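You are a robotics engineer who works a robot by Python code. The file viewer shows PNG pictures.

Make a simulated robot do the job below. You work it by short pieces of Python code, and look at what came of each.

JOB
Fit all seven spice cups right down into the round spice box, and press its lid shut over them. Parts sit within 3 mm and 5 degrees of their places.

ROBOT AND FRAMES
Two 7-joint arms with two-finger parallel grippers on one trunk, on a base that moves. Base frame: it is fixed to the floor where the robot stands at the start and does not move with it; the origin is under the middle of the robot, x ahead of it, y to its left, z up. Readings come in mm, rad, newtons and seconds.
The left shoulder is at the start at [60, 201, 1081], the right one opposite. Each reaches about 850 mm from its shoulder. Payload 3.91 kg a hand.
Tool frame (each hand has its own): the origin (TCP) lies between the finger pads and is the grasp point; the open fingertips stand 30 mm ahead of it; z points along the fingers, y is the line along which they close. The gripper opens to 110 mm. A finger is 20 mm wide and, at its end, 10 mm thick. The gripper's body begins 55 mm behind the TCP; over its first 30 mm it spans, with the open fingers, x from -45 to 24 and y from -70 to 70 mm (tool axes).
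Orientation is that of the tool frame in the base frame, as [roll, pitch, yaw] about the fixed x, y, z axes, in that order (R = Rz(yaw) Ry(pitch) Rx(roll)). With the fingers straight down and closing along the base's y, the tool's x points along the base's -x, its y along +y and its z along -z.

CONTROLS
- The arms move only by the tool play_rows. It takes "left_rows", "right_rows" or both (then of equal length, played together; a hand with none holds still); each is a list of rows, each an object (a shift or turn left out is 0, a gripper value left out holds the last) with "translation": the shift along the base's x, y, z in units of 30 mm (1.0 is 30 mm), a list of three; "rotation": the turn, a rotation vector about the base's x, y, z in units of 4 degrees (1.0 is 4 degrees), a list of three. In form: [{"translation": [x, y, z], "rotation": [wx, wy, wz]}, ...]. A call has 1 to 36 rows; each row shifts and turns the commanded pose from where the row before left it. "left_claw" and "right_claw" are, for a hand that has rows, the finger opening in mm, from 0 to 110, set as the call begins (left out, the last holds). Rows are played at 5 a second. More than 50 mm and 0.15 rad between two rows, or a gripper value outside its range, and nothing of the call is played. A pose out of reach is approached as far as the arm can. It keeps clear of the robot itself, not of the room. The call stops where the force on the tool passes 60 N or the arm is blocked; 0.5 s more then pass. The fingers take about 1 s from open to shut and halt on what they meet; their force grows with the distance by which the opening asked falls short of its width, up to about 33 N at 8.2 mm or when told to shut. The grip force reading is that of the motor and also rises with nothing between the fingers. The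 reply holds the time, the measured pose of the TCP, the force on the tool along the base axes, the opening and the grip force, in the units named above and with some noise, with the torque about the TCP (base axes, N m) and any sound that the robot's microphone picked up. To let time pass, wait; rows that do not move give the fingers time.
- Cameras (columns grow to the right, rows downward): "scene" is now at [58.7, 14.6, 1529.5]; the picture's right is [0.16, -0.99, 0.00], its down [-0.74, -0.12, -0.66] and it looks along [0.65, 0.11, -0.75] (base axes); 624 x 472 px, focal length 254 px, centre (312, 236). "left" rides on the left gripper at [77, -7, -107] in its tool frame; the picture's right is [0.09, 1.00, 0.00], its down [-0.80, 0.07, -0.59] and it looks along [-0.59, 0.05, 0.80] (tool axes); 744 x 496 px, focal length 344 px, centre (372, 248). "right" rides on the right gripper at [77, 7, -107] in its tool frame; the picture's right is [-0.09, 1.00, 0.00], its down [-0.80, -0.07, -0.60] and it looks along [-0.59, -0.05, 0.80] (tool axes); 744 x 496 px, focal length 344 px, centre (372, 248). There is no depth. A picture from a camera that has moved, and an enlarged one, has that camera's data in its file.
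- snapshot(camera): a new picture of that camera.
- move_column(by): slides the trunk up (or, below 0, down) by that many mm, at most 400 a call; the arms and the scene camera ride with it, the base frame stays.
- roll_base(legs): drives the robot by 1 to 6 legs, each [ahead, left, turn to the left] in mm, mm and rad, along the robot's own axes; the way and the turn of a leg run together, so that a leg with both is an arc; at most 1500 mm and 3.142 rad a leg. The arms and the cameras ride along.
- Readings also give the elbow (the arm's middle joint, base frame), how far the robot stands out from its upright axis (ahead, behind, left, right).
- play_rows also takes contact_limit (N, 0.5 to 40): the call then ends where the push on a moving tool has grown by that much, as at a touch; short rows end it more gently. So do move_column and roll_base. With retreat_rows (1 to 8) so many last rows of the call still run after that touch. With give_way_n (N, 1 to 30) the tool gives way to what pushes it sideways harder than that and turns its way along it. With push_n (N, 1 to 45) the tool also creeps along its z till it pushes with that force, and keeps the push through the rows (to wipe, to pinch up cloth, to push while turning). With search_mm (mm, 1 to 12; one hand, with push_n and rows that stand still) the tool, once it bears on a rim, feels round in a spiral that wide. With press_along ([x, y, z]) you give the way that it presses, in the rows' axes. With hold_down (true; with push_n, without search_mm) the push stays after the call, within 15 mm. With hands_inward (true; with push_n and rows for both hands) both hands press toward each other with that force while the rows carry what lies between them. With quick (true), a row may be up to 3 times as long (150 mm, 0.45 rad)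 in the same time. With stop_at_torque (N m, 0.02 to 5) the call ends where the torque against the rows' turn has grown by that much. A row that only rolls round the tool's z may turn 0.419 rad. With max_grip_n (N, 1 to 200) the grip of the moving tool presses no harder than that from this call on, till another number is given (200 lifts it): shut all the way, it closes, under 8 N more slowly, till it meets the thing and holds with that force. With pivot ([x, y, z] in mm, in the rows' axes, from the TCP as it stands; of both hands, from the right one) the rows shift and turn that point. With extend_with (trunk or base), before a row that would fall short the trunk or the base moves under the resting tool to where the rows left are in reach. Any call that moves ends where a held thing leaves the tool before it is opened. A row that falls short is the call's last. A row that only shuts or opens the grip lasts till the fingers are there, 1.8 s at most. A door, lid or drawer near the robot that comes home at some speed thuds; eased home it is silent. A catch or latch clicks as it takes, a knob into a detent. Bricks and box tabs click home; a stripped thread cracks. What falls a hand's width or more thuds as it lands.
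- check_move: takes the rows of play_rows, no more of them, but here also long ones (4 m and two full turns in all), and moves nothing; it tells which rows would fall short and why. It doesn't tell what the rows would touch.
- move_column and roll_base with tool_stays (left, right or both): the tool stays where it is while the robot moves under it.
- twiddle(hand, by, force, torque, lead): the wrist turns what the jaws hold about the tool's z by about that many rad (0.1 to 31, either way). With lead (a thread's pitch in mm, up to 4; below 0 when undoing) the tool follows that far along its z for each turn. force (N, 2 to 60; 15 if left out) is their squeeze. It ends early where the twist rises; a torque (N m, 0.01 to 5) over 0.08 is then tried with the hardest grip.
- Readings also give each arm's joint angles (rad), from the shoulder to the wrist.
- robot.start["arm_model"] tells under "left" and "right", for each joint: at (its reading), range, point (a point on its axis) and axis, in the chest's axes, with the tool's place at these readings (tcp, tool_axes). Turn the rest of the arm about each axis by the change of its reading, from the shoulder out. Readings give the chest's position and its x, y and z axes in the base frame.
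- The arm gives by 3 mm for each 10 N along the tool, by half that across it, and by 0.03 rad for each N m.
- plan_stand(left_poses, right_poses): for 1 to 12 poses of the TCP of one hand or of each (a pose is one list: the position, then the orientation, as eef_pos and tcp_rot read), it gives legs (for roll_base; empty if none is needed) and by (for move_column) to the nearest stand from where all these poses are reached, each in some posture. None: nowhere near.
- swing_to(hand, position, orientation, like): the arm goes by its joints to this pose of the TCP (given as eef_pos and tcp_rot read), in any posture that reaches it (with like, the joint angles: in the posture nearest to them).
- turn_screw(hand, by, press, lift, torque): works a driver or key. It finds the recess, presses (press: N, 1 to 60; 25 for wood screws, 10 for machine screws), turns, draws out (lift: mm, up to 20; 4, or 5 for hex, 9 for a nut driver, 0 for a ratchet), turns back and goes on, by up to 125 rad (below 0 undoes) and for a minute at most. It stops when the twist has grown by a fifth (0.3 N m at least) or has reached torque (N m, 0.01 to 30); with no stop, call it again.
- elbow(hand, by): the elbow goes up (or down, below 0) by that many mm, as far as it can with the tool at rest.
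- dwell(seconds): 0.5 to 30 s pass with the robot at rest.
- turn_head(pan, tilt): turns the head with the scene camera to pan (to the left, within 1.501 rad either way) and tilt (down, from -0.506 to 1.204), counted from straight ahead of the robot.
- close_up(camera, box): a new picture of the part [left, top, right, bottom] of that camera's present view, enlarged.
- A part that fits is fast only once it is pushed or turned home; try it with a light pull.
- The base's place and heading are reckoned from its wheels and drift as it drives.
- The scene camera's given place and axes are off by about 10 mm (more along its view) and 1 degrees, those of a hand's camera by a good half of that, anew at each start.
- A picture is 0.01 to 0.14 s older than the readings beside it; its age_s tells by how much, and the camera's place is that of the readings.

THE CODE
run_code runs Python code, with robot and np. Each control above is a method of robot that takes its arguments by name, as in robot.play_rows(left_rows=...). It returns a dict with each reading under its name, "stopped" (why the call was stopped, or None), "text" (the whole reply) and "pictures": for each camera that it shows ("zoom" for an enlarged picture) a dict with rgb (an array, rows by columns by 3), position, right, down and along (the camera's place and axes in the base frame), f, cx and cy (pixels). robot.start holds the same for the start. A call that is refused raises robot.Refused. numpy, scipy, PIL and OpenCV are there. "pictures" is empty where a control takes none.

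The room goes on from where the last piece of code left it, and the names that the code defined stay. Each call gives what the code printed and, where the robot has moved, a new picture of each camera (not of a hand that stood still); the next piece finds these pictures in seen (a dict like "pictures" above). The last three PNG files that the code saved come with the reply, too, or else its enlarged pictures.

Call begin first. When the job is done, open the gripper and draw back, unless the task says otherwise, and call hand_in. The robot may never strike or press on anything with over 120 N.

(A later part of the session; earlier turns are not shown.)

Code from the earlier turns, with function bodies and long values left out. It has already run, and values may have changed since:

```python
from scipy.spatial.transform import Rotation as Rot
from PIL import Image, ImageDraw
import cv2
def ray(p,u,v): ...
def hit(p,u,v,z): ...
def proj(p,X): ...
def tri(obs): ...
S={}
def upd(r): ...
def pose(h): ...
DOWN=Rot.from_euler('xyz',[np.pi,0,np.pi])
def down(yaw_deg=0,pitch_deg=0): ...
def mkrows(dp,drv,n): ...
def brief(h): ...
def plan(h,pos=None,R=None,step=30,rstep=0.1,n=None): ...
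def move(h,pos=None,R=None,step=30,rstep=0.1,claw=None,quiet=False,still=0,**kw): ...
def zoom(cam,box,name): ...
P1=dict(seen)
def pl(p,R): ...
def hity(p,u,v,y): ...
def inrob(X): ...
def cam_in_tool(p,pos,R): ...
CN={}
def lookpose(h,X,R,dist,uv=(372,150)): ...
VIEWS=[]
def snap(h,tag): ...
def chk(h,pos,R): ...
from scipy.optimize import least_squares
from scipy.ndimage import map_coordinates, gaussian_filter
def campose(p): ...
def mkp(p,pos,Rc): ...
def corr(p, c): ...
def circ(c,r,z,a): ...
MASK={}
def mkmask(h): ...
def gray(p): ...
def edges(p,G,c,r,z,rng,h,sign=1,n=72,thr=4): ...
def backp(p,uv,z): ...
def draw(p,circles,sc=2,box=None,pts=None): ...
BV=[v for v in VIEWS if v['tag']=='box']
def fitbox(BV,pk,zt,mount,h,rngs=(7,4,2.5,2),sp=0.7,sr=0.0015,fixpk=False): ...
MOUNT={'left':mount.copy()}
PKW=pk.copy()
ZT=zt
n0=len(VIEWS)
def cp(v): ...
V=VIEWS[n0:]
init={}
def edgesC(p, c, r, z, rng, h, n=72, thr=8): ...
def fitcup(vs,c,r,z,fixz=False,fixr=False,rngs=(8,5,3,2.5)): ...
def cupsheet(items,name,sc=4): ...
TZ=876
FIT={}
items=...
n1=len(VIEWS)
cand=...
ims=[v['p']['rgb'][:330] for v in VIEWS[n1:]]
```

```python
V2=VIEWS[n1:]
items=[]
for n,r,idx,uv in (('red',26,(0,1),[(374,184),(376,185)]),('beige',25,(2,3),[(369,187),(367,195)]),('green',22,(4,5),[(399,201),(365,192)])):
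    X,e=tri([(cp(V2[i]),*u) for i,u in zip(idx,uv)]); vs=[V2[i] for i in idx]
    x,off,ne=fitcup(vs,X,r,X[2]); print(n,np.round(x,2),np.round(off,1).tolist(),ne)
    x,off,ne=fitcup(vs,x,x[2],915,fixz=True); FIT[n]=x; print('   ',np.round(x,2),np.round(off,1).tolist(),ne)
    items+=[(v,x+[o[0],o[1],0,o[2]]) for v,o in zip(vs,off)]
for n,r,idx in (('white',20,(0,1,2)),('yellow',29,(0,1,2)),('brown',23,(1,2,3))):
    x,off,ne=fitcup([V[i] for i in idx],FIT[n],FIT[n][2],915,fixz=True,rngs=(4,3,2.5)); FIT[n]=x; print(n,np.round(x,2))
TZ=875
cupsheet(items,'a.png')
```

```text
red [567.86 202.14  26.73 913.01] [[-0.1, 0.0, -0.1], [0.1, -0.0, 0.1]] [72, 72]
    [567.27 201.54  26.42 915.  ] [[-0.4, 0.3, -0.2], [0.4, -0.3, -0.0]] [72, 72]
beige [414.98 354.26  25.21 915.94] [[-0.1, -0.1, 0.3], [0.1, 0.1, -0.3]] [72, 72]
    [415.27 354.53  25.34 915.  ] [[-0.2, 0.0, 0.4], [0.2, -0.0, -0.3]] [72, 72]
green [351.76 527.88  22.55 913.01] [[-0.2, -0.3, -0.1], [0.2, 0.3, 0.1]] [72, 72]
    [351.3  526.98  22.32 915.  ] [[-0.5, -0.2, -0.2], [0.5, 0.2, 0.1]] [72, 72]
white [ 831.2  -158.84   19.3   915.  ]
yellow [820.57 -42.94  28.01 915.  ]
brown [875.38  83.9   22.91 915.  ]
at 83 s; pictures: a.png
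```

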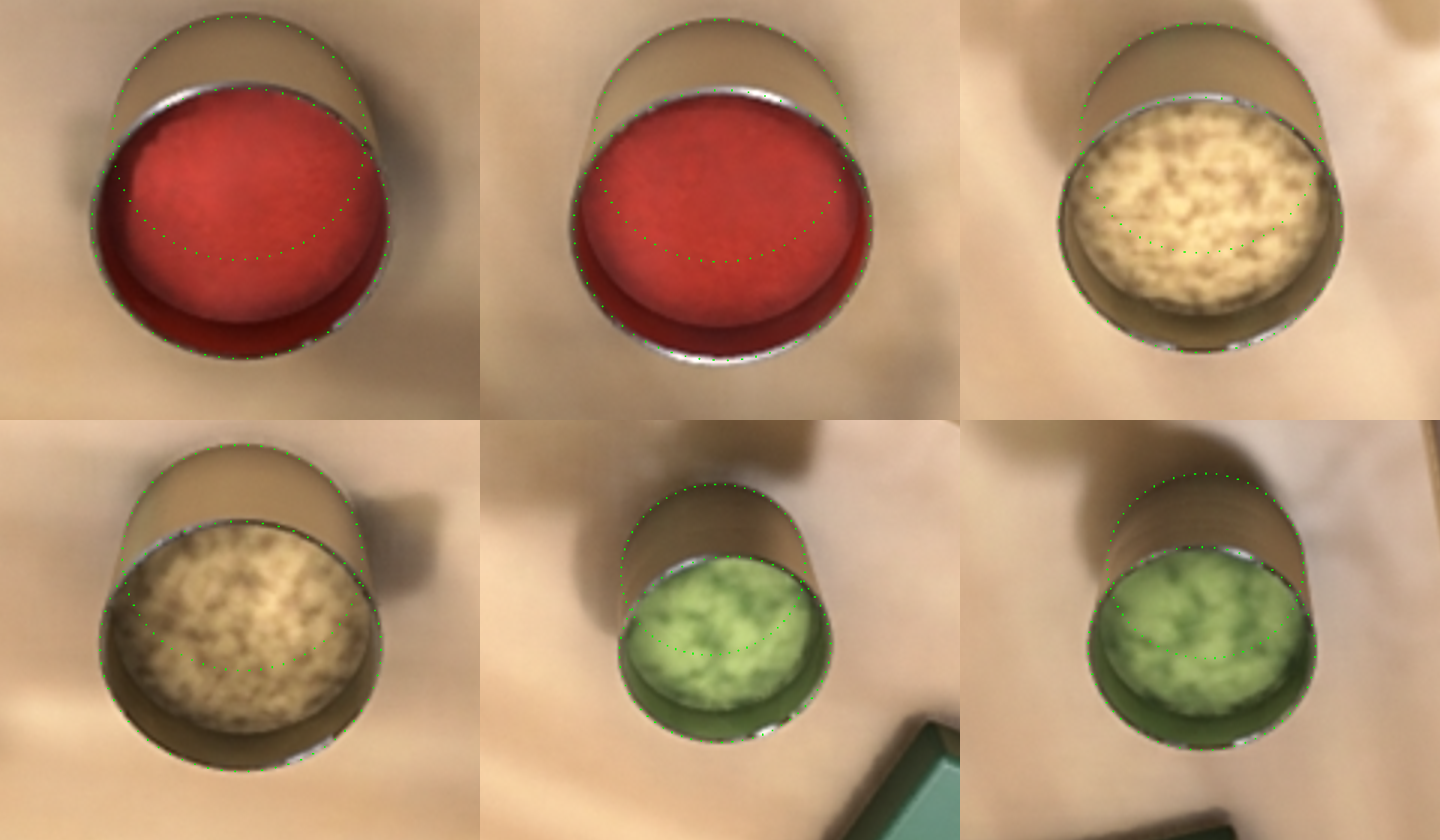

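```python
ts=[];rs=[]
for v in VIEWS:
    t,Rc=cam_in_tool(v['p'],v['pos'],v['R']); ts.append(t); rs.append(Rot.from_matrix(Rc))
CN['left']=(np.mean(ts,0),Rot.concatenate(rs).mean()); print(CN['left'][0],np.std(ts,0))
# pocket floor depth: score dark-wall -> floor edge
for zf in np.arange(880,890,1.0):
    sc_=0;cnt=0
    for v in BV:
        p=cp(v)
        for k in PKW:
            a0=np.arctan2(k[1]-p['position'][1],k[0]-p['position'][0]); a=a0+np.linspace(-.6,.6,9)
            q1=proj(p,circ(k,k[2]-0.8,zf-.7,a));q2=proj(p,circ(k,k[2]-0.8,zf+.7,a))
            if q1.min()<2 or q2.min()<2: continue
            f=lambda Q: map_coordinates(v['G'],[Q[:,1]-.5,Q[:,0]-.5],order=1)
            sc_+=(f(q1)-f(q2)).mean();cnt+=1
    print(zf,round(sc_/cnt,1))
BC=PKW[1:,:2].mean(0)*6/7+PKW[0,:2]/7; print(BC)
draw(cp(V2[0]),[(BC,103,ZT),(BC,103,ZT-12),(BC,107,ZT-12),(BC,107,875)],3,[0,0,260,300]).save('a.png')
move('left',[400,380,1060],down(10),rstep=0.13)
for n,yaw,pt in (('yellow',10,0),('white',0,0),('white',0,-10),('brown',10,-10),('brown',10,-15),('brown',10,-20),('brown',10,-25)):
    for z in (925,990):
        print(n,yaw,pt,z,chk('left',[*FIT[n][:2],z],down(yaw,pt))[:300])
```

```text
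[  77.56077245   -6.77151847 -106.54698399] [0.91246197 0.87027753 0.98123449]
880.0 4.6
881.0 7.7
882.0 12.5
883.0 15.2
884.0 12.8
885.0 7.6
886.0 3.2
887.0 0.7
888.0 -0.4
889.0 -0.8
[583.51788574 -10.35897853]
left pos [ 398.5  380.6 1059.5] rot_rel [-0.1  0.2  9.7] F [-0.3, -0.4, 1.0] T [0.01, 0.0, 0.0] w 110.1 g 0.1 stop None t 85.2
yellow 10 0 925 every row is in reach
yellow 10 0 990 every row is in reach
white 0 0 925 left hand would fall short: row 8 (row 8: joint 4 at its end (1 is at the shoulder); short by 6.0 mm and 0.0 rad; no clear posture reaches the last pose from here; it does with the base 100.0 mm ahead and 0.0 to the left; it does with the tool turned by [0.0, -0.524, 0.0] rad about the base axes; wi
white 0 0 990 left hand would fall short: row 7 (row 7: joint 4 at its end (1 is at the shoulder); short by 19.0 mm and 0.0 rad; no clear posture reaches the last pose from here; it does with the base 100.0 mm ahead and 0.0 to the left; it does with the tool turned by [0.0, -0.524, 0.0] rad about the base axes; w
white 0 -10 925 every row is in reach
white 0 -10 990 every row is in reach
brown 10 -10 925 every row is in reach
brown 10 -10 990 every row is in reach
brown 10 -15 925 every row is in reach
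brown 10 -15 990 every row is in reach
brown 10 -20 925 every row is in reach
brown 10 -20 990 every row is in reach
brown 10 -25 925 every row is in reach
brown 10 -25 990 every row is in reach
at 85 s; pictures: scene, left, a.png
```

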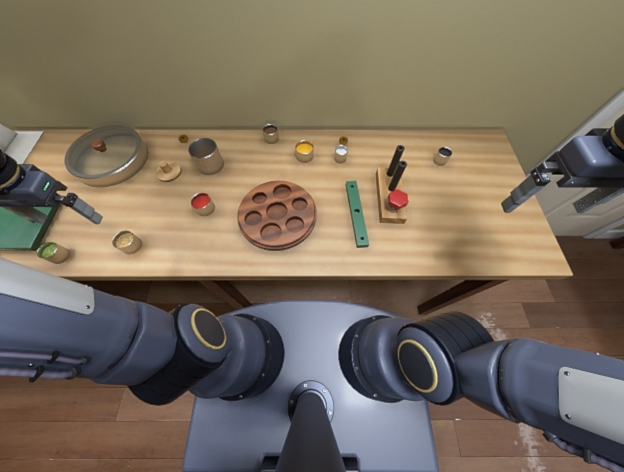

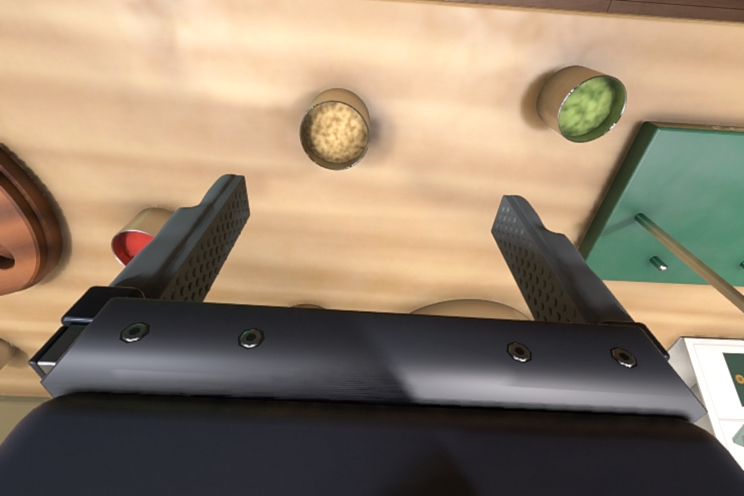

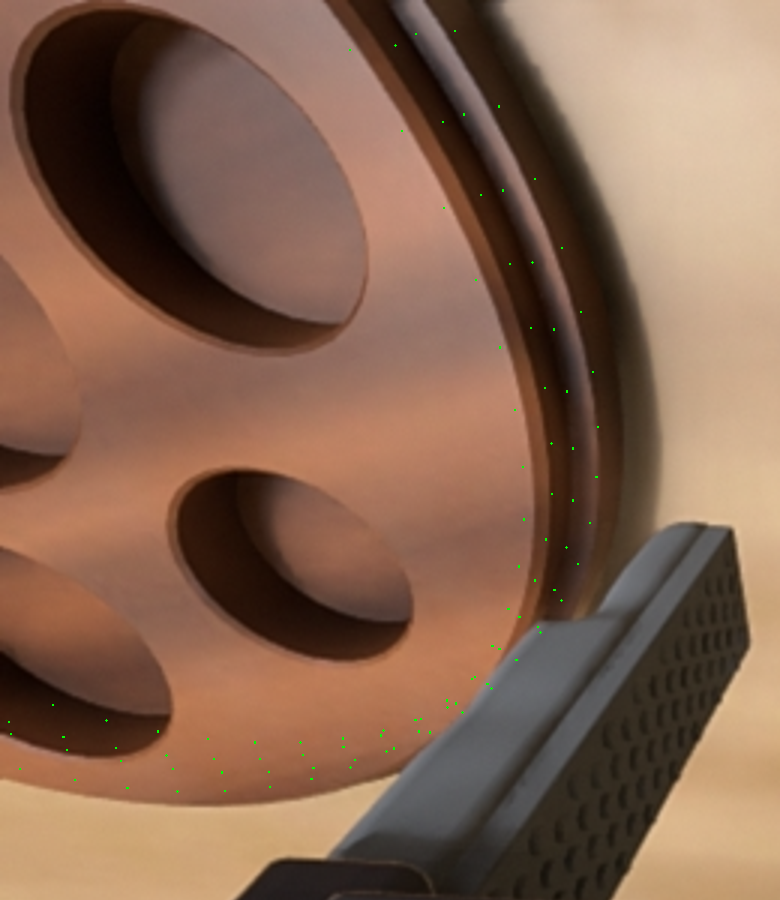

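```python
TN={'left':np.array([77.2,-6.9,-106.8]),'right':np.array([77.2,6.9,-106.8])}
def toolfrom(v,c=None):
    # tool pose from the (optionally corrected) camera pose
    p=v['p']; pos,Rc=campose(p)
    if c is not None:
        # true camera = reported*(mount+c); remove the mount
        pos,Rc=campose(corr(p,c))
    Rt=Rc*CN[v['h']][1].inv()
    return pos-Rt.apply(TN[v['h']]),Rt
def fmask(h,w):
    # free pixels with the fingers at opening w
    m=Image.fromarray(np.full((496,744),255,np.uint8)); d=ImageDraw.Draw(m)
    t,Rc=TN[h],CN[h][1]
    p=corr(mkp(dict(f=344.3,cx=372,cy=248),t,Rc),MOUNT[h])
    for s in(1,-1):
        pts=np.array([[x,s*y,z] for x in(-11.5,11.5) for y,z in((w/2-1,31),(w/2+11,31),(w/2+16,10),(w/2-1,-50),(w/2+20,-50))])
        q=proj(p,pts); hull=cv2.convexHull(q.astype(np.float32))[:,0]; d.polygon([tuple(a) for a in hull],fill=0)
    d.polygon([(0,285),(744,318),(744,496),(0,496)] if h=='left' else [(0,322),(744,282),(744,496),(0,496)],fill=0)
    return np.array(m)>0
def rel(h,dp,drv=(0,0,0),step=10,still=0,claw=None,quiet=False,**kw):
    n=int(max(1,np.ceil(np.linalg.norm(dp)/step),np.ceil(np.linalg.norm(drv)/0.1)))
    a={h+'_rows':mkrows(dp,drv,n)+[{}]*still}
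    if claw is not None: a[h+'_claw']=claw
    r=upd(robot.play_rows(**a,**kw))
    if not quiet: brief(h)
    return r
def seecup(h,n,z=915,show='a.png'):
    v=snap(h,n); v['mask']=fmask(h,S[h+'_width'])
    x,off,ne=fitcup([v],FIT[n],FIT[n][2],z,fixz=True,rngs=(10,6,3,2.5))
    tp,Rt=toolfrom(v)
    print(n,'fit',np.round(x,2),ne,'tool(cam)',np.round(tp,1),'tool(read)',v['pos'],'rot',np.round((Rt*DOWN.inv()).as_rotvec(degrees=True),2))
    if show:
        p=cp(v); im=draw(dict(p,rgb=np.where(v['mask'][...,None],p['rgb'],p['rgb']//2+60)),[(x[:2],x[2],x[3]),(x[:2],x[2]+.7,x[3]-40)],2,[150,60,600,340]); im.save(show)
    return x,tp,Rt,v
move('left',[640,100,1060],down(10),step=40)
move('left',[812,-44,1000],down(10),claw=84)
move('left',[820,-43,960],down(10),step=15)
x,tp,Rt,v=seecup('left','yellow')
```

```text
left pos [ 641.2   98.7 1060.8] rot_rel [ 0.  -0.1  9.9] F [0.2, -0.2, 0.2] T [-0.06, 0.0, 0.0] w 110.1 g 0.1 stop None t 88.3
left pos [812.6 -43.2 998.8] rot_rel [0.1 0.1 9.9] F [0.5, -0.4, -0.1] T [0.0, 0.02, -0.01] w 84.0 g 0.1 stop None t 90.4
left pos [818.7 -42.6 959.7] rot_rel [0.1 0.1 9.9] F [-0.5, 0.2, 0.3] T [-0.01, 0.01, 0.02] w 84.0 g 0.1 stop None t 91.5
yellow fit [820.69 -42.47  27.53 915.  ] [72] tool(cam) [817.5 -41.9 960.5] tool(read) [818.7 -42.6 959.7] rot [ 0.05 -0.01  9.98]
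at 92 s; pictures: scene, left, a.png
```

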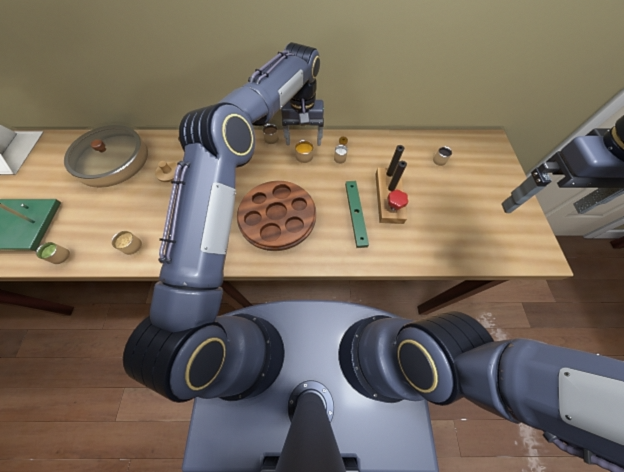

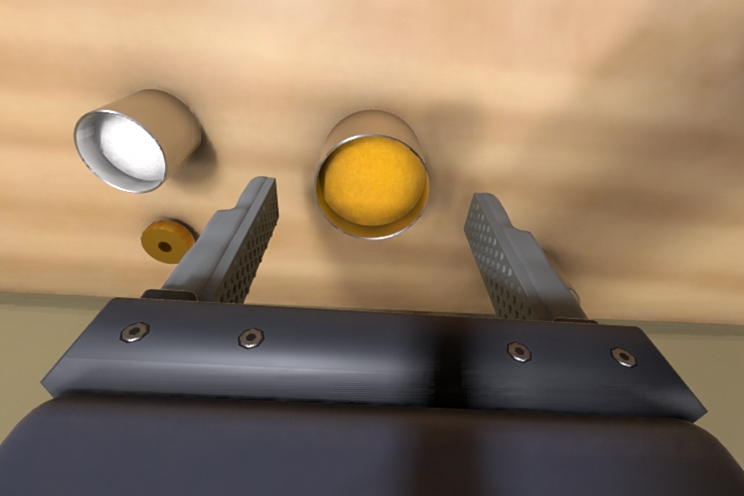

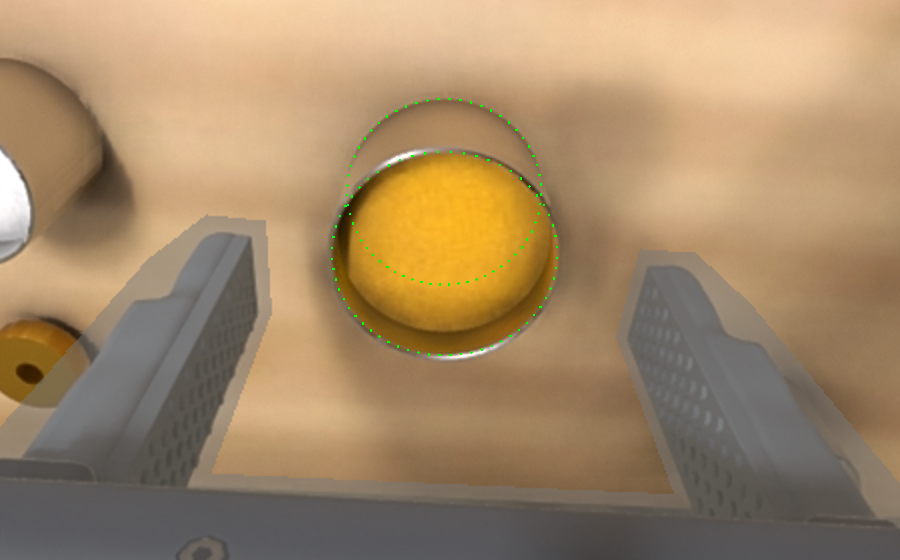

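```python
FIT['yellow']=x
rel('left',[x[0]-tp[0],x[1]-tp[1],0])
rel('left',[0,0,927-960.1],contact_limit=5)
x,tp,Rt,v=seecup('left','yellow')
```

```text
left pos [823.  -42.8 961.9] rot_rel [ 0.  -0.1  9.9] F [-0.3, 0.2, -0.4] T [0.0, 0.0, -0.01] w 84.0 g 0.1 stop None t 92.7
left pos [821.2 -41.9 928.4] rot_rel [ 0.2 -0.   9.9] F [-0.3, 0.1, -0.3] T [-0.03, -0.01, 0.04] w 84.0 g 0.0 stop None t 94.5
yellow fit [820.9  -42.92  27.64 915.  ] [72] tool(cam) [820.5 -42.9 927.7] tool(read) [821.2 -41.9 928.4] rot [-0.   -0.05  9.93]
at 95 s; pictures: scene, left, a.png
```

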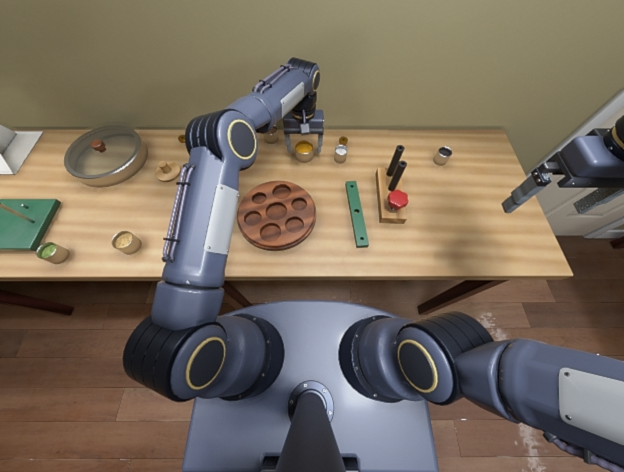

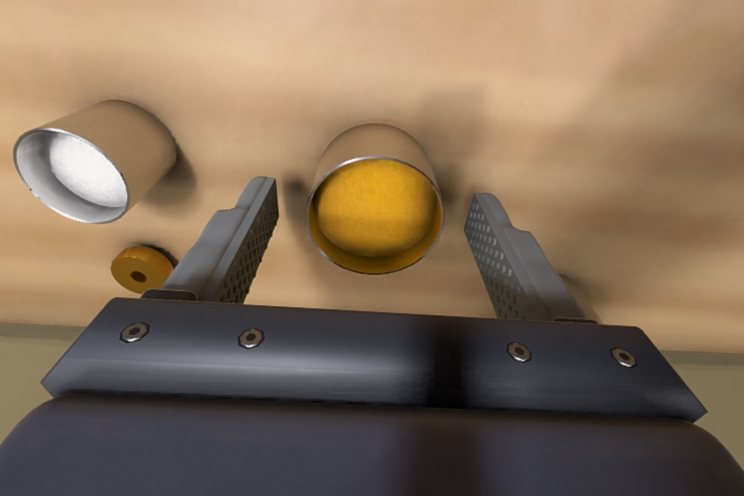

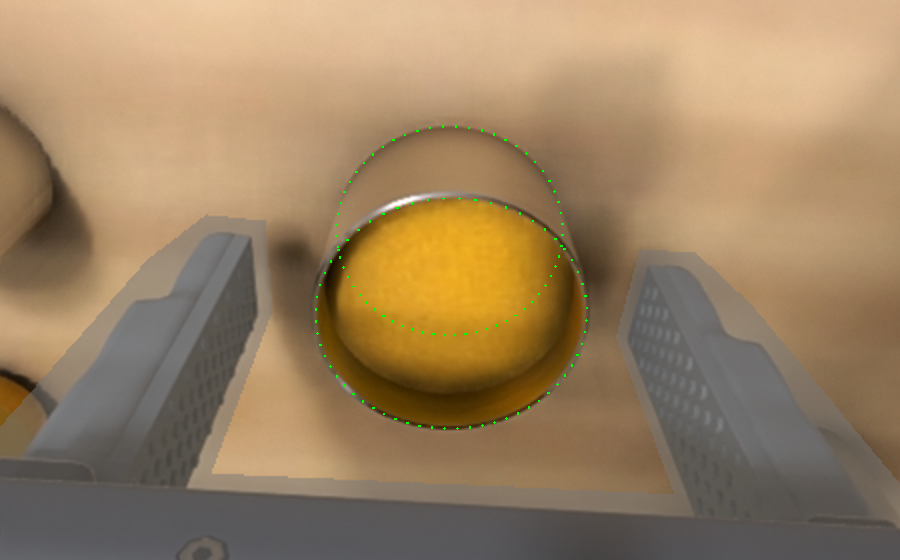

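```python
FIT['yellow']=x
rel('left',[0,0,0],claw=0,max_grip_n=18,still=5)
x,tp,Rt,v=seecup('left','yellow',show=None)
INH=Rt.inv().apply(np.array([x[0],x[1],x[3]])-tp); print('in hand',INH)
rel('left',[0,0,40],step=8)
def inhand(h,n,INH,show='a.png'):
    v=snap(h,'held'); v['mask']=fmask(h,S[h+'_width']+2)
    tp,Rt=toolfrom(v); X=tp+Rt.apply(INH)
    x,off,ne=fitcup([v],X,FIT[n][2],X[2],fixz=True,rngs=(5,3,2.5))
    I=Rt.inv().apply(np.array([x[0],x[1],x[3]])-tp); print('in hand now',np.round(I,2),'r',round(x[2],2),ne)
    if show: draw(cp(v),[(x[:2],x[2],x[3]),(x[:2],x[2]+.8,x[3]-40)],3,[220,70,530,310]).save(show)
    return I,v
I,v=inhand('left','yellow',INH)
```

```text
left pos [821.2 -42.  928.5] rot_rel [ 0.   0.2 10.2] F [0.4, -0.5, 2.0] T [-0.04, 0.0, -0.04] w 56.6 g 15.8 stop None t 97.5
yellow fit [821.9  -43.97  27.99 915.  ] [49] tool(cam) [822.  -43.7 928.3] tool(read) [821.2 -42.  928.5] rot [1.000e-02 1.500e-01 1.017e+01]
in hand [ 0.09754169 -0.26686568 13.30204906]
left pos [821.  -43.4 966. ] rot_rel [ 0.   0.2 10.2] F [-0.4, 0.9, -1.1] T [0.0, -0.01, 0.0] w 56.6 g 16.1 stop None t 99.7
in hand now [ 0.11 -0.23 13.3 ] r 28.07 [52]
at 100 s; pictures: scene, left, a.png
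```

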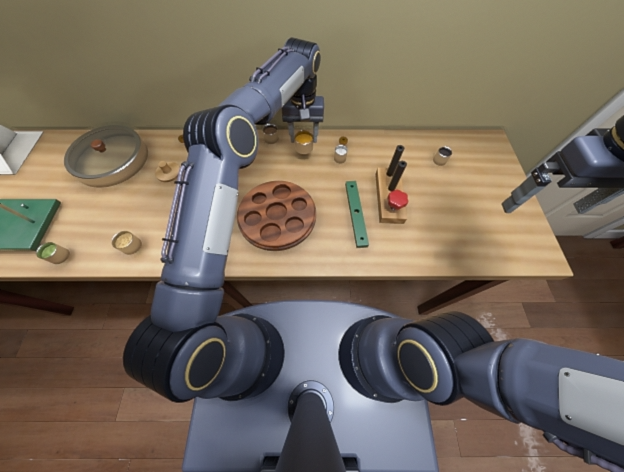

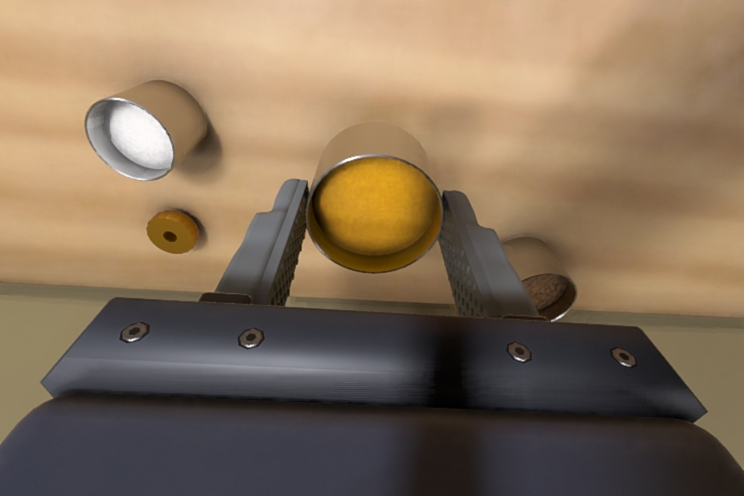

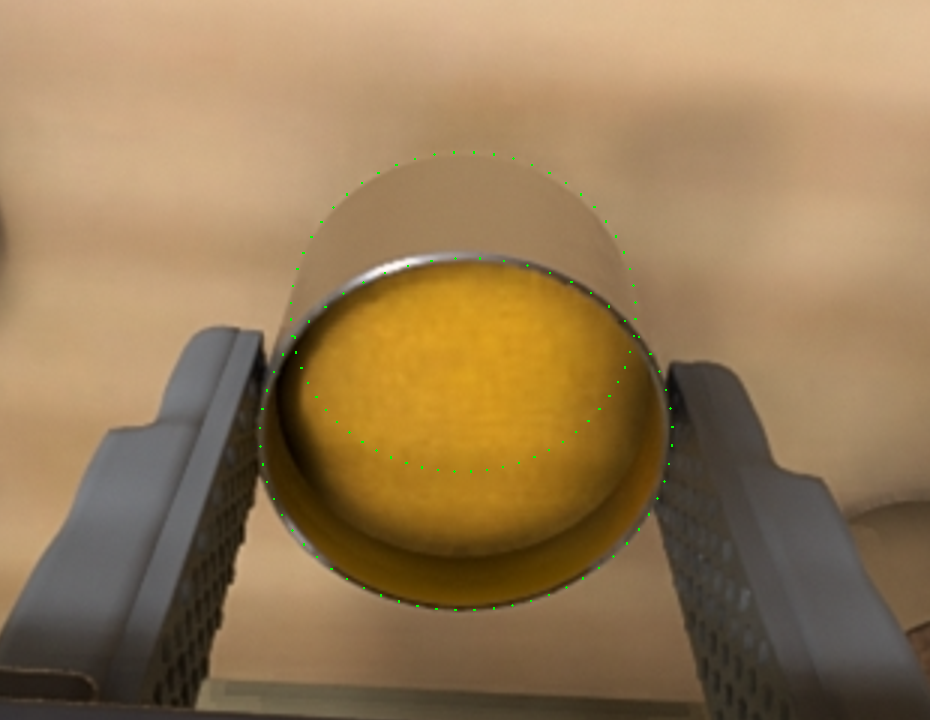

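```python
PLACED={}   # pocket index -> cup name
RIMZ=923.
def cylmask(m,p,c,r,z0,z1):
    a=np.linspace(0,2*np.pi,40); q=proj(p,np.vstack([circ(c,r,z0,a),circ(c,r,z1,a)]))
    hull=cv2.convexHull(q.astype(np.float32))[:,0]; mm=m.astype(np.uint8); cv2.fillConvexPoly(mm,np.round(hull).astype(np.int32),0); return mm>0
RB=107.0
def regbox(h,held=None,INH=None,show='a.png',rngs=(6,4,2.5,2),zoomb=(130,20,620,330)):
    v=snap(h,'reg'); G=gray(v['p']); c=np.zeros(6); m=fmask(h,S[h+'_width'])
    tp,Rt=toolfrom(v); p=cp(v)
    if held:
        X=tp+Rt.apply(INH); m=cylmask(m,p,X,FIT[held][2]+2,X[2]+.5,X[2]-41)
    for k,n in PLACED.items(): m=cylmask(m,p,PKW[k],PKW[k][2]+.5,ZT,RIMZ+1)
    MASK['tmp']=m
    for rng in rngs:
        q=corr(v['p'],MOUNT[h]+c)
        C=[(k[:2],k[2],ZT,edges(q,G,k[:2],k[2],ZT,rng,'tmp')) for i,k in enumerate(PKW) if i not in PLACED]
        def res(c):
            q=corr(v['p'],MOUNT[h]+c); out=[c[:3]/1.0,c[3:]/0.0015]
            for cc,r,z,e in C:
                if len(e):
                    d=(np.linalg.norm(backp(q,e,z)[:,:2]-cc,axis=1)-r)/0.3
                    out.append(np.sign(d)*np.sqrt(2*np.log1p(d*d/2))*0.5)
            return np.concatenate(out)
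        s=least_squares(res,c,x_scale=[1,1,1,.003,.003,.003]); c=s.x
    tp2,Rt2=toolfrom(v,c)
    print('reg c',np.round(c[:3],2),np.round(np.degrees(c[3:]),2),'n',[len(x[3]) for x in C],'cost',round(s.cost,1),'tool',np.round(tp2,2),'read',v['pos'],'rot',np.round((Rt2*DOWN.inv()).as_rotvec(degrees=True),2))
    if show:
        q=corr(v['p'],MOUNT[h]+c); cs=[(k[:2],k[2],ZT) for i,k in enumerate(PKW) if i not in PLACED]
        if held:
            X=tp2+Rt2.apply(INH); cs.append((X,FIT[held][2],X[2]))
        draw(q,cs,2,zoomb).save(show)
    v['c']=c
    return tp2,Rt2,v
INH=I
rel('left',[0,0,15])
move('left',[PKW[0][0],PKW[0][1],980],down(10),step=20)
move('left',[PKW[0][0],PKW[0][1],961],down(10),step=10)
tp,Rt,v=regbox('left','yellow',INH)
B=tp+Rt.apply(INH+[0,0,40]); print('cup bottom',B,'err',B[:2]-PKW[0][:2])
```

```text
left pos [822.5 -43.6 982.9] rot_rel [ 0.   0.2 10.2] F [0.4, 0.5, -0.6] T [0.06, -0.01, 0.0] w 56.6 g 16.1 stop None t 101.0
left pos [582.9  -9.6 979.7] rot_rel [ 0.   0.2 10.2] F [-0.1, -0.2, -0.7] T [-0.04, 0.02, 0.03] w 56.6 g 16.0 stop None t 104.1
left pos [584.1 -10.2 961.7] rot_rel [-0.  -0.2  9.7] F [-0.5, -0.4, -1.2] T [-0.01, -0.02, 0.02] w 56.6 g 16.0 stop None t 105.0
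reg c [ 0.22 -1.45 -0.73] [0.06 0.01 0.04] n [27, 37, 67, 5, 32, 36, 63] cost 28.9 tool [583.39  -9.03 961.14] read [584.1 -10.2 961.7] rot [ 0.14 -0.15  9.69]
cup bottom [583.4407134   -9.139191   907.84094839] err [1.09166938e-03 1.24683106e+00]
at 105 s; pictures: scene, left, a.png
```

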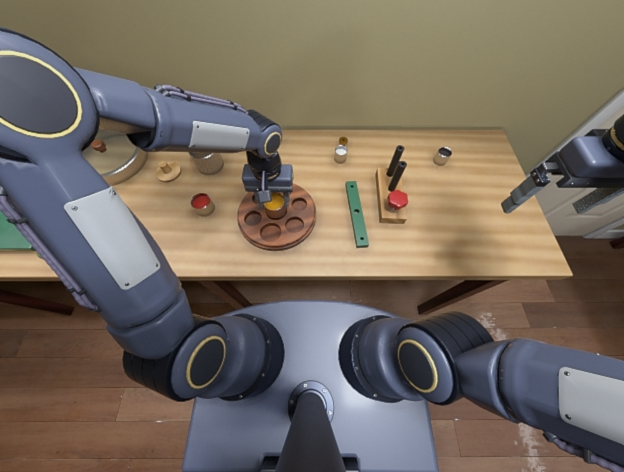

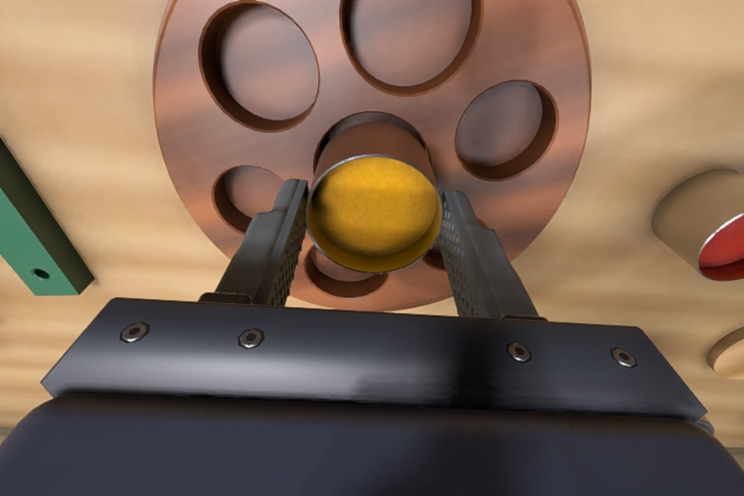

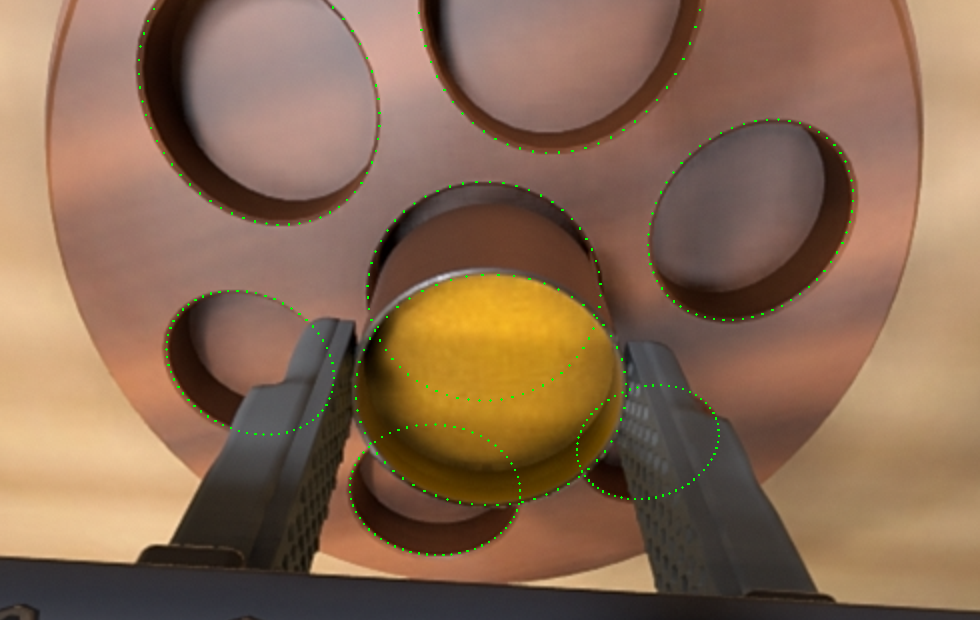

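```python
def align(h,n,k,INH,tp,Rt,zb,show='a.png'):
    B=tp+Rt.apply(INH+[0,0,40]); d=np.array([PKW[k][0],PKW[k][1],zb])-B
    rel(h,d,step=4,quiet=True)
    tp,Rt,v=regbox(h,n,INH,show=show)
    B=tp+Rt.apply(INH+[0,0,40]); print('cup bottom',np.round(B,2),'err',np.round(B[:2]-PKW[k][:2],2))
    return tp,Rt,B
tp,Rt,B=align('left','yellow',0,INH,tp,Rt,901.5)
```

```text
reg c [ 1.52 -0.58 -0.78] [0.   0.02 0.08] n [0, 38, 67, 7, 27, 34, 69] cost 30.4 tool [582.72 -10.56 954.75] read [583.9 -12.1 953.5] rot [ 0.18 -0.17  9.72]
cup bottom [582.78 -10.62 901.45] err [-0.66 -0.24]
at 107 s; pictures: scene, left, a.png
```

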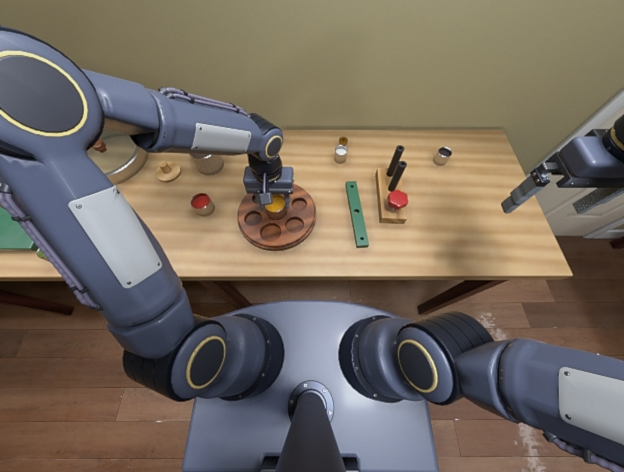

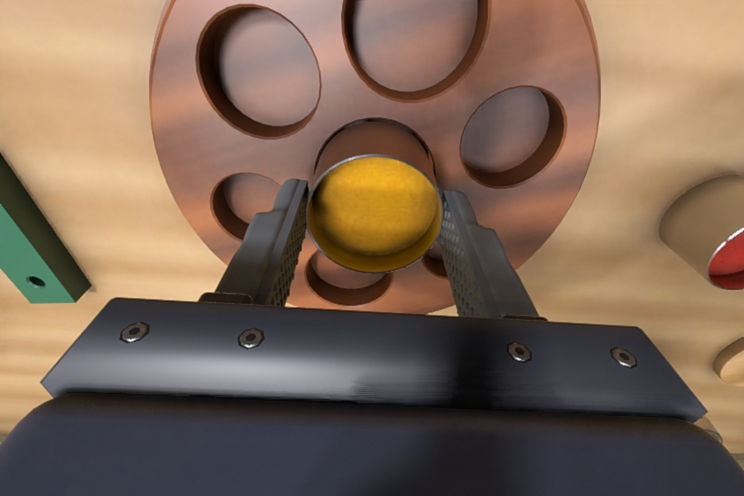

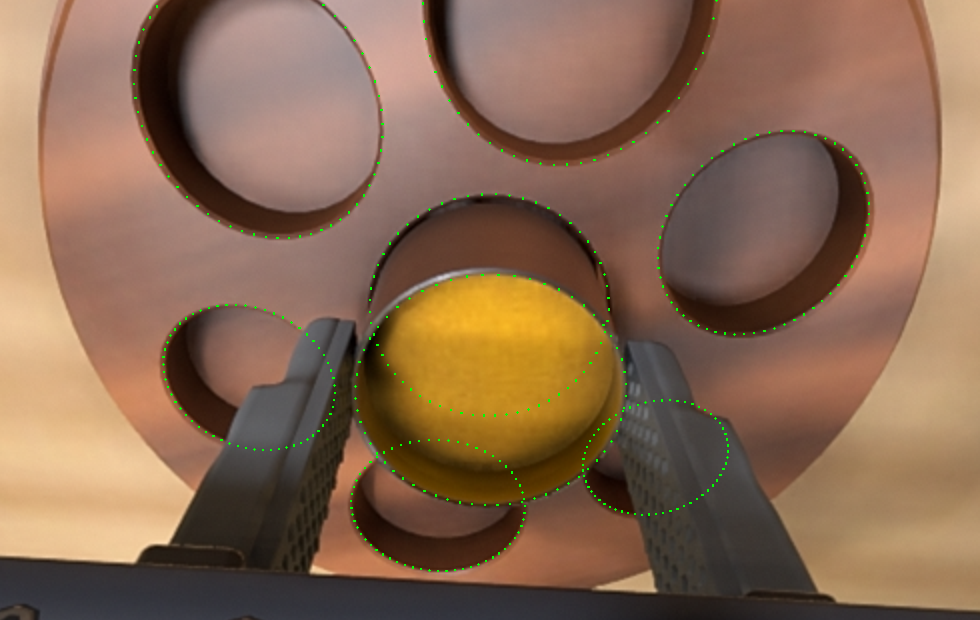

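```python
rel('left',[0.6,0.2,-2],step=2,contact_limit=5)
r=rel('left',[0,0,-20],step=2,contact_limit=5)
print(r['text'])
tp,Rt,v=regbox('left','yellow',INH)
B=tp+Rt.apply(INH+[0,0,40]); print('cup bottom',np.round(B,2),'err',np.round(B[:2]-PKW[0][:2],2))
I,v=inhand('left','yellow',INH,show='b.png')
```

```text
left pos [584.7 -11.6 953. ] rot_rel [ 0.1 -0.1  9.7] F [-0.8, -0.3, -1.2] T [0.01, 0.1, 0.01] w 56.6 g 15.7 stop None t 107.6
left pos [584.4 -10.1 938.3] rot_rel [ 0.1 -0.2  9.7] F [-0.5, 0.0, -0.6] T [0.01, 0.03, -0.03] w 56.6 g 15.4 stop stopped in row 9 (left hand): the force on the tool changed by as much as was asked; the commanded pose now lies on the row's line, as far along as the tool got t 110.0
t: 110.0
left_eef_pos: [584.4, -10.1, 938.3]
left_tcp_rot: [3.141, 0.004, -2.972]
left_contact_force: [-0.5, 0.0, -0.6]
left_torque: [0.01, 0.03, -0.03]
left_width: 56.6
left_gripper_force: 15.4
left_joint angles: [-0.241, 0.628, 0.079, 1.871, -0.531, 0.826, 0.696]
left_elbow: [385.8, 103.3, 1353.7]
right_eef_pos: [522.6, -512.4, 1179.0]
right_tcp_rot: [-3.141, 0.001, -2.955]
right_contact_force: [-0.2, -0.5, 0.2]
right_torque: [0.01, 0.0, 0.0]
right_width: 110.0
right_gripper_force: 0.0
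right_joint angles: [-0.274, -0.279, -0.407, 1.761, -0.457, 1.587, -0.147]
right_elbow: [208.2, -525.3, 1380.1]
left joints allow a turn about the tool's z of: [4.189, -3.665]
trunk travel left (down, up): [-526.0, 64.0]
robot x, y, heading: [181.0, -186.5, 0.178]
stands out: [487.0, 287.0, 317.0, 451.0]
chest position: [179.4, -188.3, 1082.2]
chest axes: [[0.9843, 0.1766, -0.0012], [-0.1766, 0.9843, 0.0006], [0.0013, -0.0004, 1.0]]
head pan, tilt: [0.0, 1.1]
stopped in row 9 (left hand): the force on the tool changed by as much as was asked; the commanded pose now lies on the row's line, as far along as the tool got
reg c [ 1.35 -0.95 -0.41] [0.   0.04 0.11] n [2, 37, 61, 10, 19, 33, 69] cost 30.1 tool [583.48 -10.17 939.18] read [584.4 -10.1 938.3] rot [0.3  0.04 9.72]
cup bottom [583.34 -10.14 885.88] err [-0.1   0.24]
in hand now [ 0.07 -0.74 13.3 ] r 27.9 [51]
at 111 s; pictures: scene, left, a.png, b.png
```

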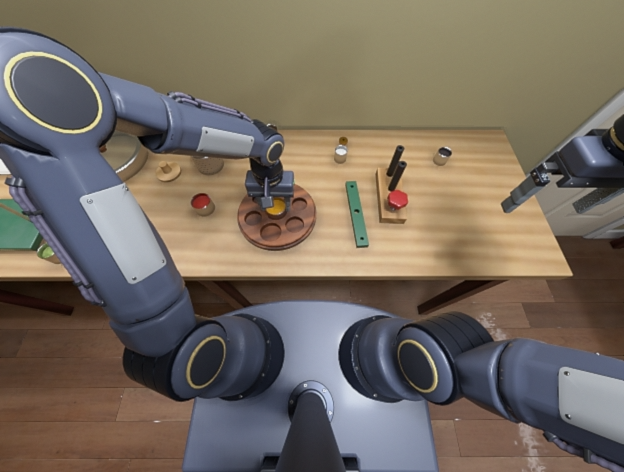

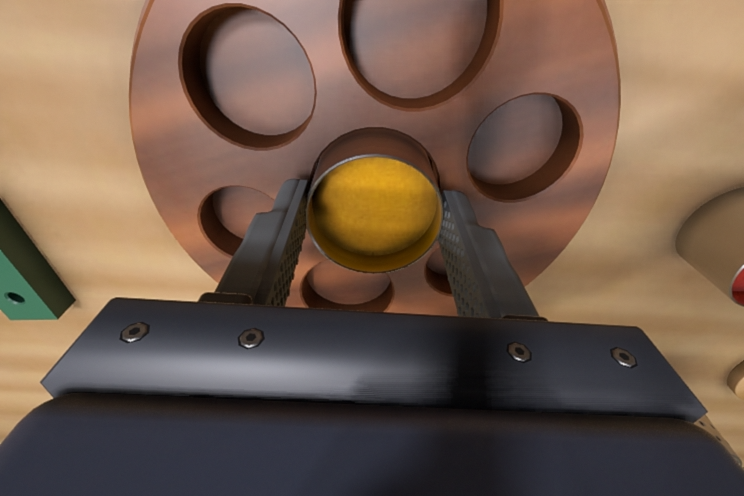

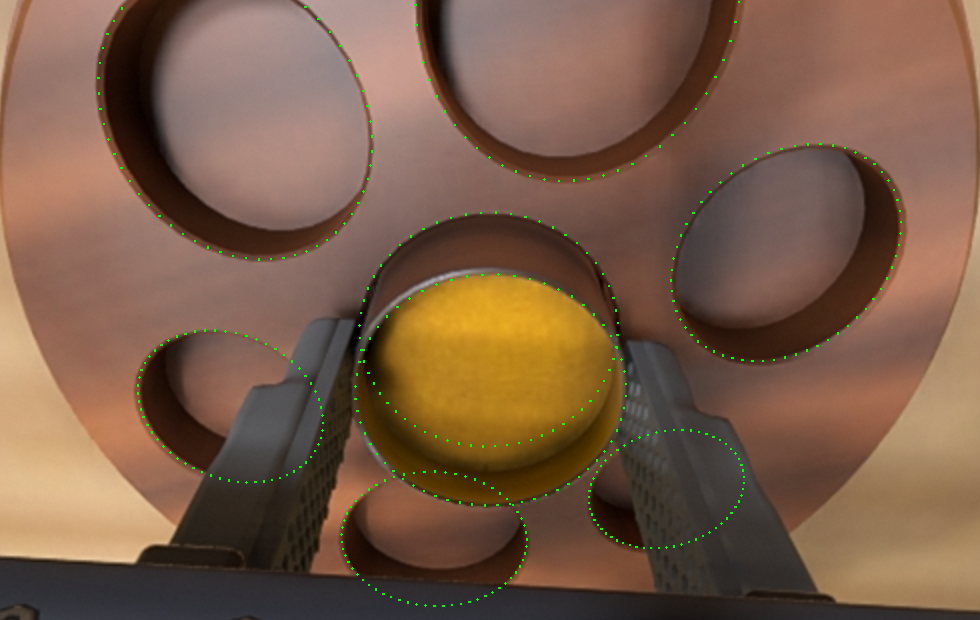

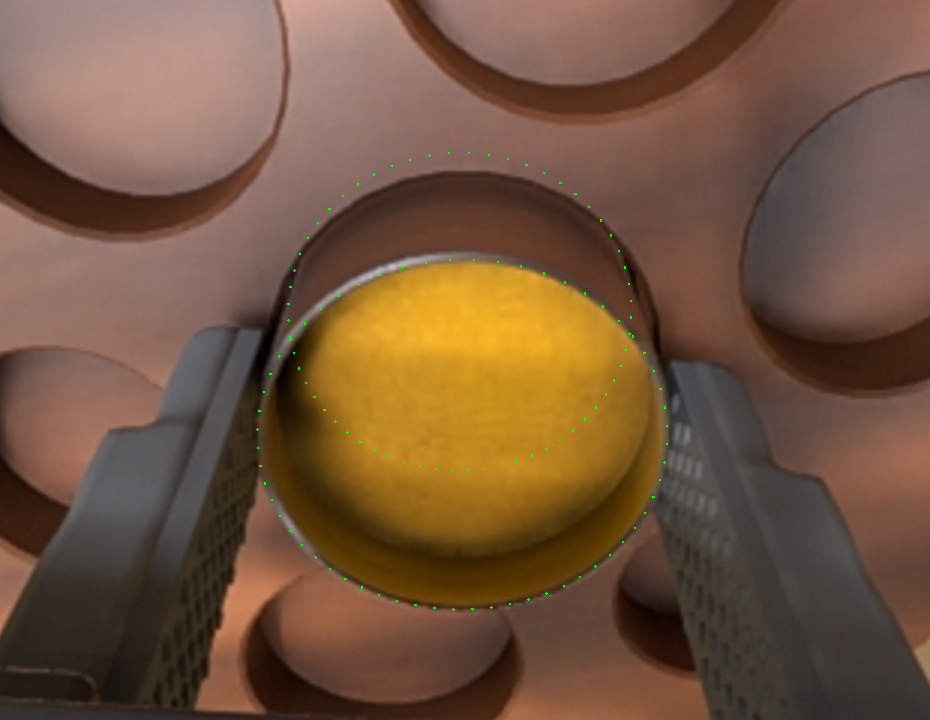

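```python
for i in range(3):
    r=rel('left',[0,0,-1.5],step=1,still=3,contact_limit=12)
    tp,Rt,v=regbox('left','yellow',INH,show=None)
    if S['left_contact_force'][2]>5: break
I,v=inhand('left','yellow',INH,show='b.png')
```

```text
left pos [584.6 -10.3 938.2] rot_rel [ 0.2 -0.   9.8] F [-1.9, 1.1, 3.7] T [0.02, 0.1, 0.0] w 56.6 g 15.5 stop None t 112.2
reg c [ 0.13 -0.47 -0.88] [ 0.02 -0.02  0.1 ] n [0, 40, 67, 9, 23, 31, 55] cost 26.0 tool [583.22 -10.49 939.28] read [584.6 -10.3 938.2] rot [ 0.16 -0.16  9.69]
left pos [584.6 -10.3 938.2] rot_rel [-0.  -0.2  9.6] F [-2.1, -0.9, 7.3] T [-0.01, 0.11, -0.01] w 56.6 g 15.4 stop None t 113.9
reg c [ 0.14 -0.52 -1.01] [ 0.03 -0.03  0.11] n [0, 38, 67, 12, 22, 32, 54] cost 24.6 tool [583.07 -10.5  939.34] read [584.6 -10.3 938.2] rot [ 0.09 -0.24  9.63]
in hand now [ 0.02 -0.76 13.3 ] r 27.91 [51]
at 115 s; pictures: scene, b.png
```

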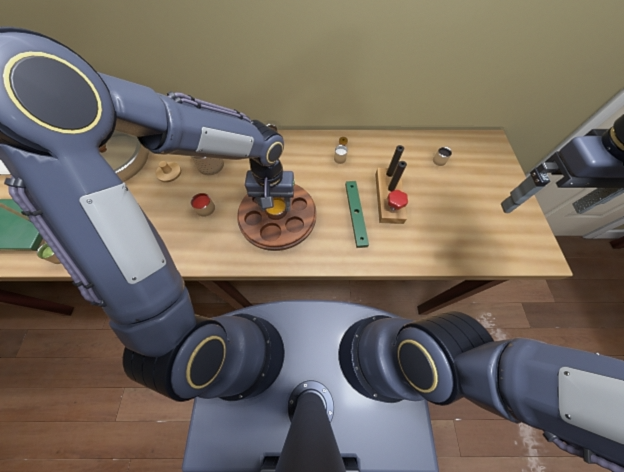

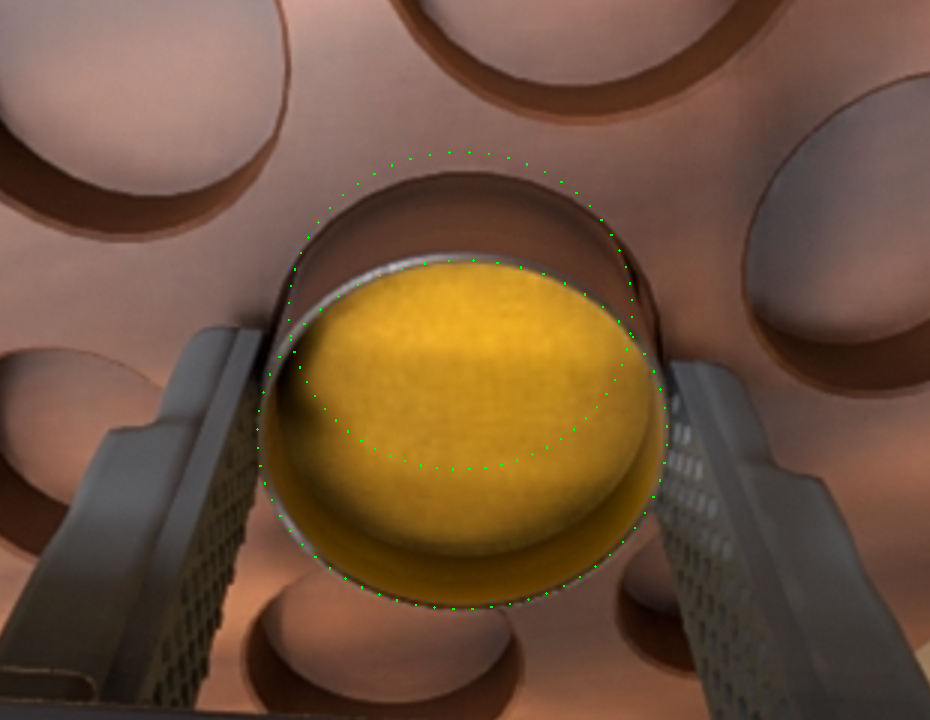

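```python
rel('left',[0,0,2],step=2)
rel('left',[0,0,0],claw=70,still=4)
rel('left',[0,0,40],step=10)
PLACED[0]='yellow'
vs=[]
for yaw,pt,d in ((10,-15,200),(80,-15,200),(-60,-15,200)):
    R_=down(yaw,pt); move('left',lookpose('left',[583.4,-10.4,915],R_,d,(372,170)),R_,claw=100,rstep=0.13)
    tp,Rt,v=regbox('left',show=None); v['mask']=fmask('left',100); vs.append(v)
x,off,ne=fitcup(vs,PKW[0],28,924); print(x,off,ne)
ims=[np.array(draw(cp(v),[(x[:2],x[2],x[3]),(BC,112,873),(BC,112,884),(BC,107,ZT)],2,[60,0,690,310])) for v in vs[:2]]
Image.fromarray(np.vstack(ims)).save('a.png')
```

```text
left pos [584.7 -10.3 938.2] rot_rel [-0.  -0.1  9.6] F [-0.8, -0.7, 0.4] T [0.02, 0.02, -0.03] w 56.6 g 16.7 stop None t 115.3
left pos [584.2 -11.6 937.6] rot_rel [-0.  -0.1  9.6] F [-0.7, 0.6, -0.7] T [-0.04, 0.0, 0.03] w 69.7 g 0.0 stop None t 116.9
left pos [583.8 -13.5 977.4] rot_rel [-0.  -0.1  9.6] F [-0.4, 0.2, 0.7] T [0.01, 0.01, 0.01] w 69.7 g 0.0 stop None t 118.3
left pos [562.1 -13.4 988.6] rot_rel [  1.  -15.2  10.1] F [-0.1, 0.0, 0.0] T [-0.03, -0.02, 0.01] w 99.8 g 0.0 stop None t 119.4
reg c [ 0.48 -0.26 -1.14] [ 0.03 -0.04  0.04] n [37, 71, 58, 51, 56, 60] cost 53.0 tool [561.2  -11.94 989.08] read [562.1 -13.4 988.6] rot [  1.12 -15.09  10.01]
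left pos [580.3 -29.7 988.1] rot_rel [ 11.1 -12.3  79.7] F [-0.5, 0.0, 0.4] T [0.01, -0.02, 0.0] w 99.8 g 0.0 stop None t 122.3
reg c [ 1.13  1.99 -0.69] [0.01 0.03 0.  ] n [71, 47, 51, 61, 51, 37] cost 50.1 tool [579.   -30.68 989.06] read [580.3 -29.7 988.1] rot [ 11.08 -12.28  79.51]
left pos [573.5   7.6 989.2] rot_rel [ -8.2 -13.1 -59.9] F [0.9, -0.4, -0.3] T [-0.02, 0.02, 0.01] w 99.8 g 0.1 stop None t 127.0
reg c [-0.76 -0.87  0.68] [-0.1  -0.   -0.02] n [72, 41, 67, 42, 51, 39] cost 51.7 tool [572.71   7.86 988.59] read [573.5   7.6 989.2] rot [ -8.29 -13.15 -59.7 ]
[584.79826786 -10.68159371  28.1206669  922.80955422] [[-0.13113775  0.07389048 -0.27762243]
 [ 0.02109934 -0.06293651  0.59352672]
 [ 0.10998921 -0.01095287 -0.31600831]] [72, 72, 72]
at 128 s; pictures: scene, left, a.png
```

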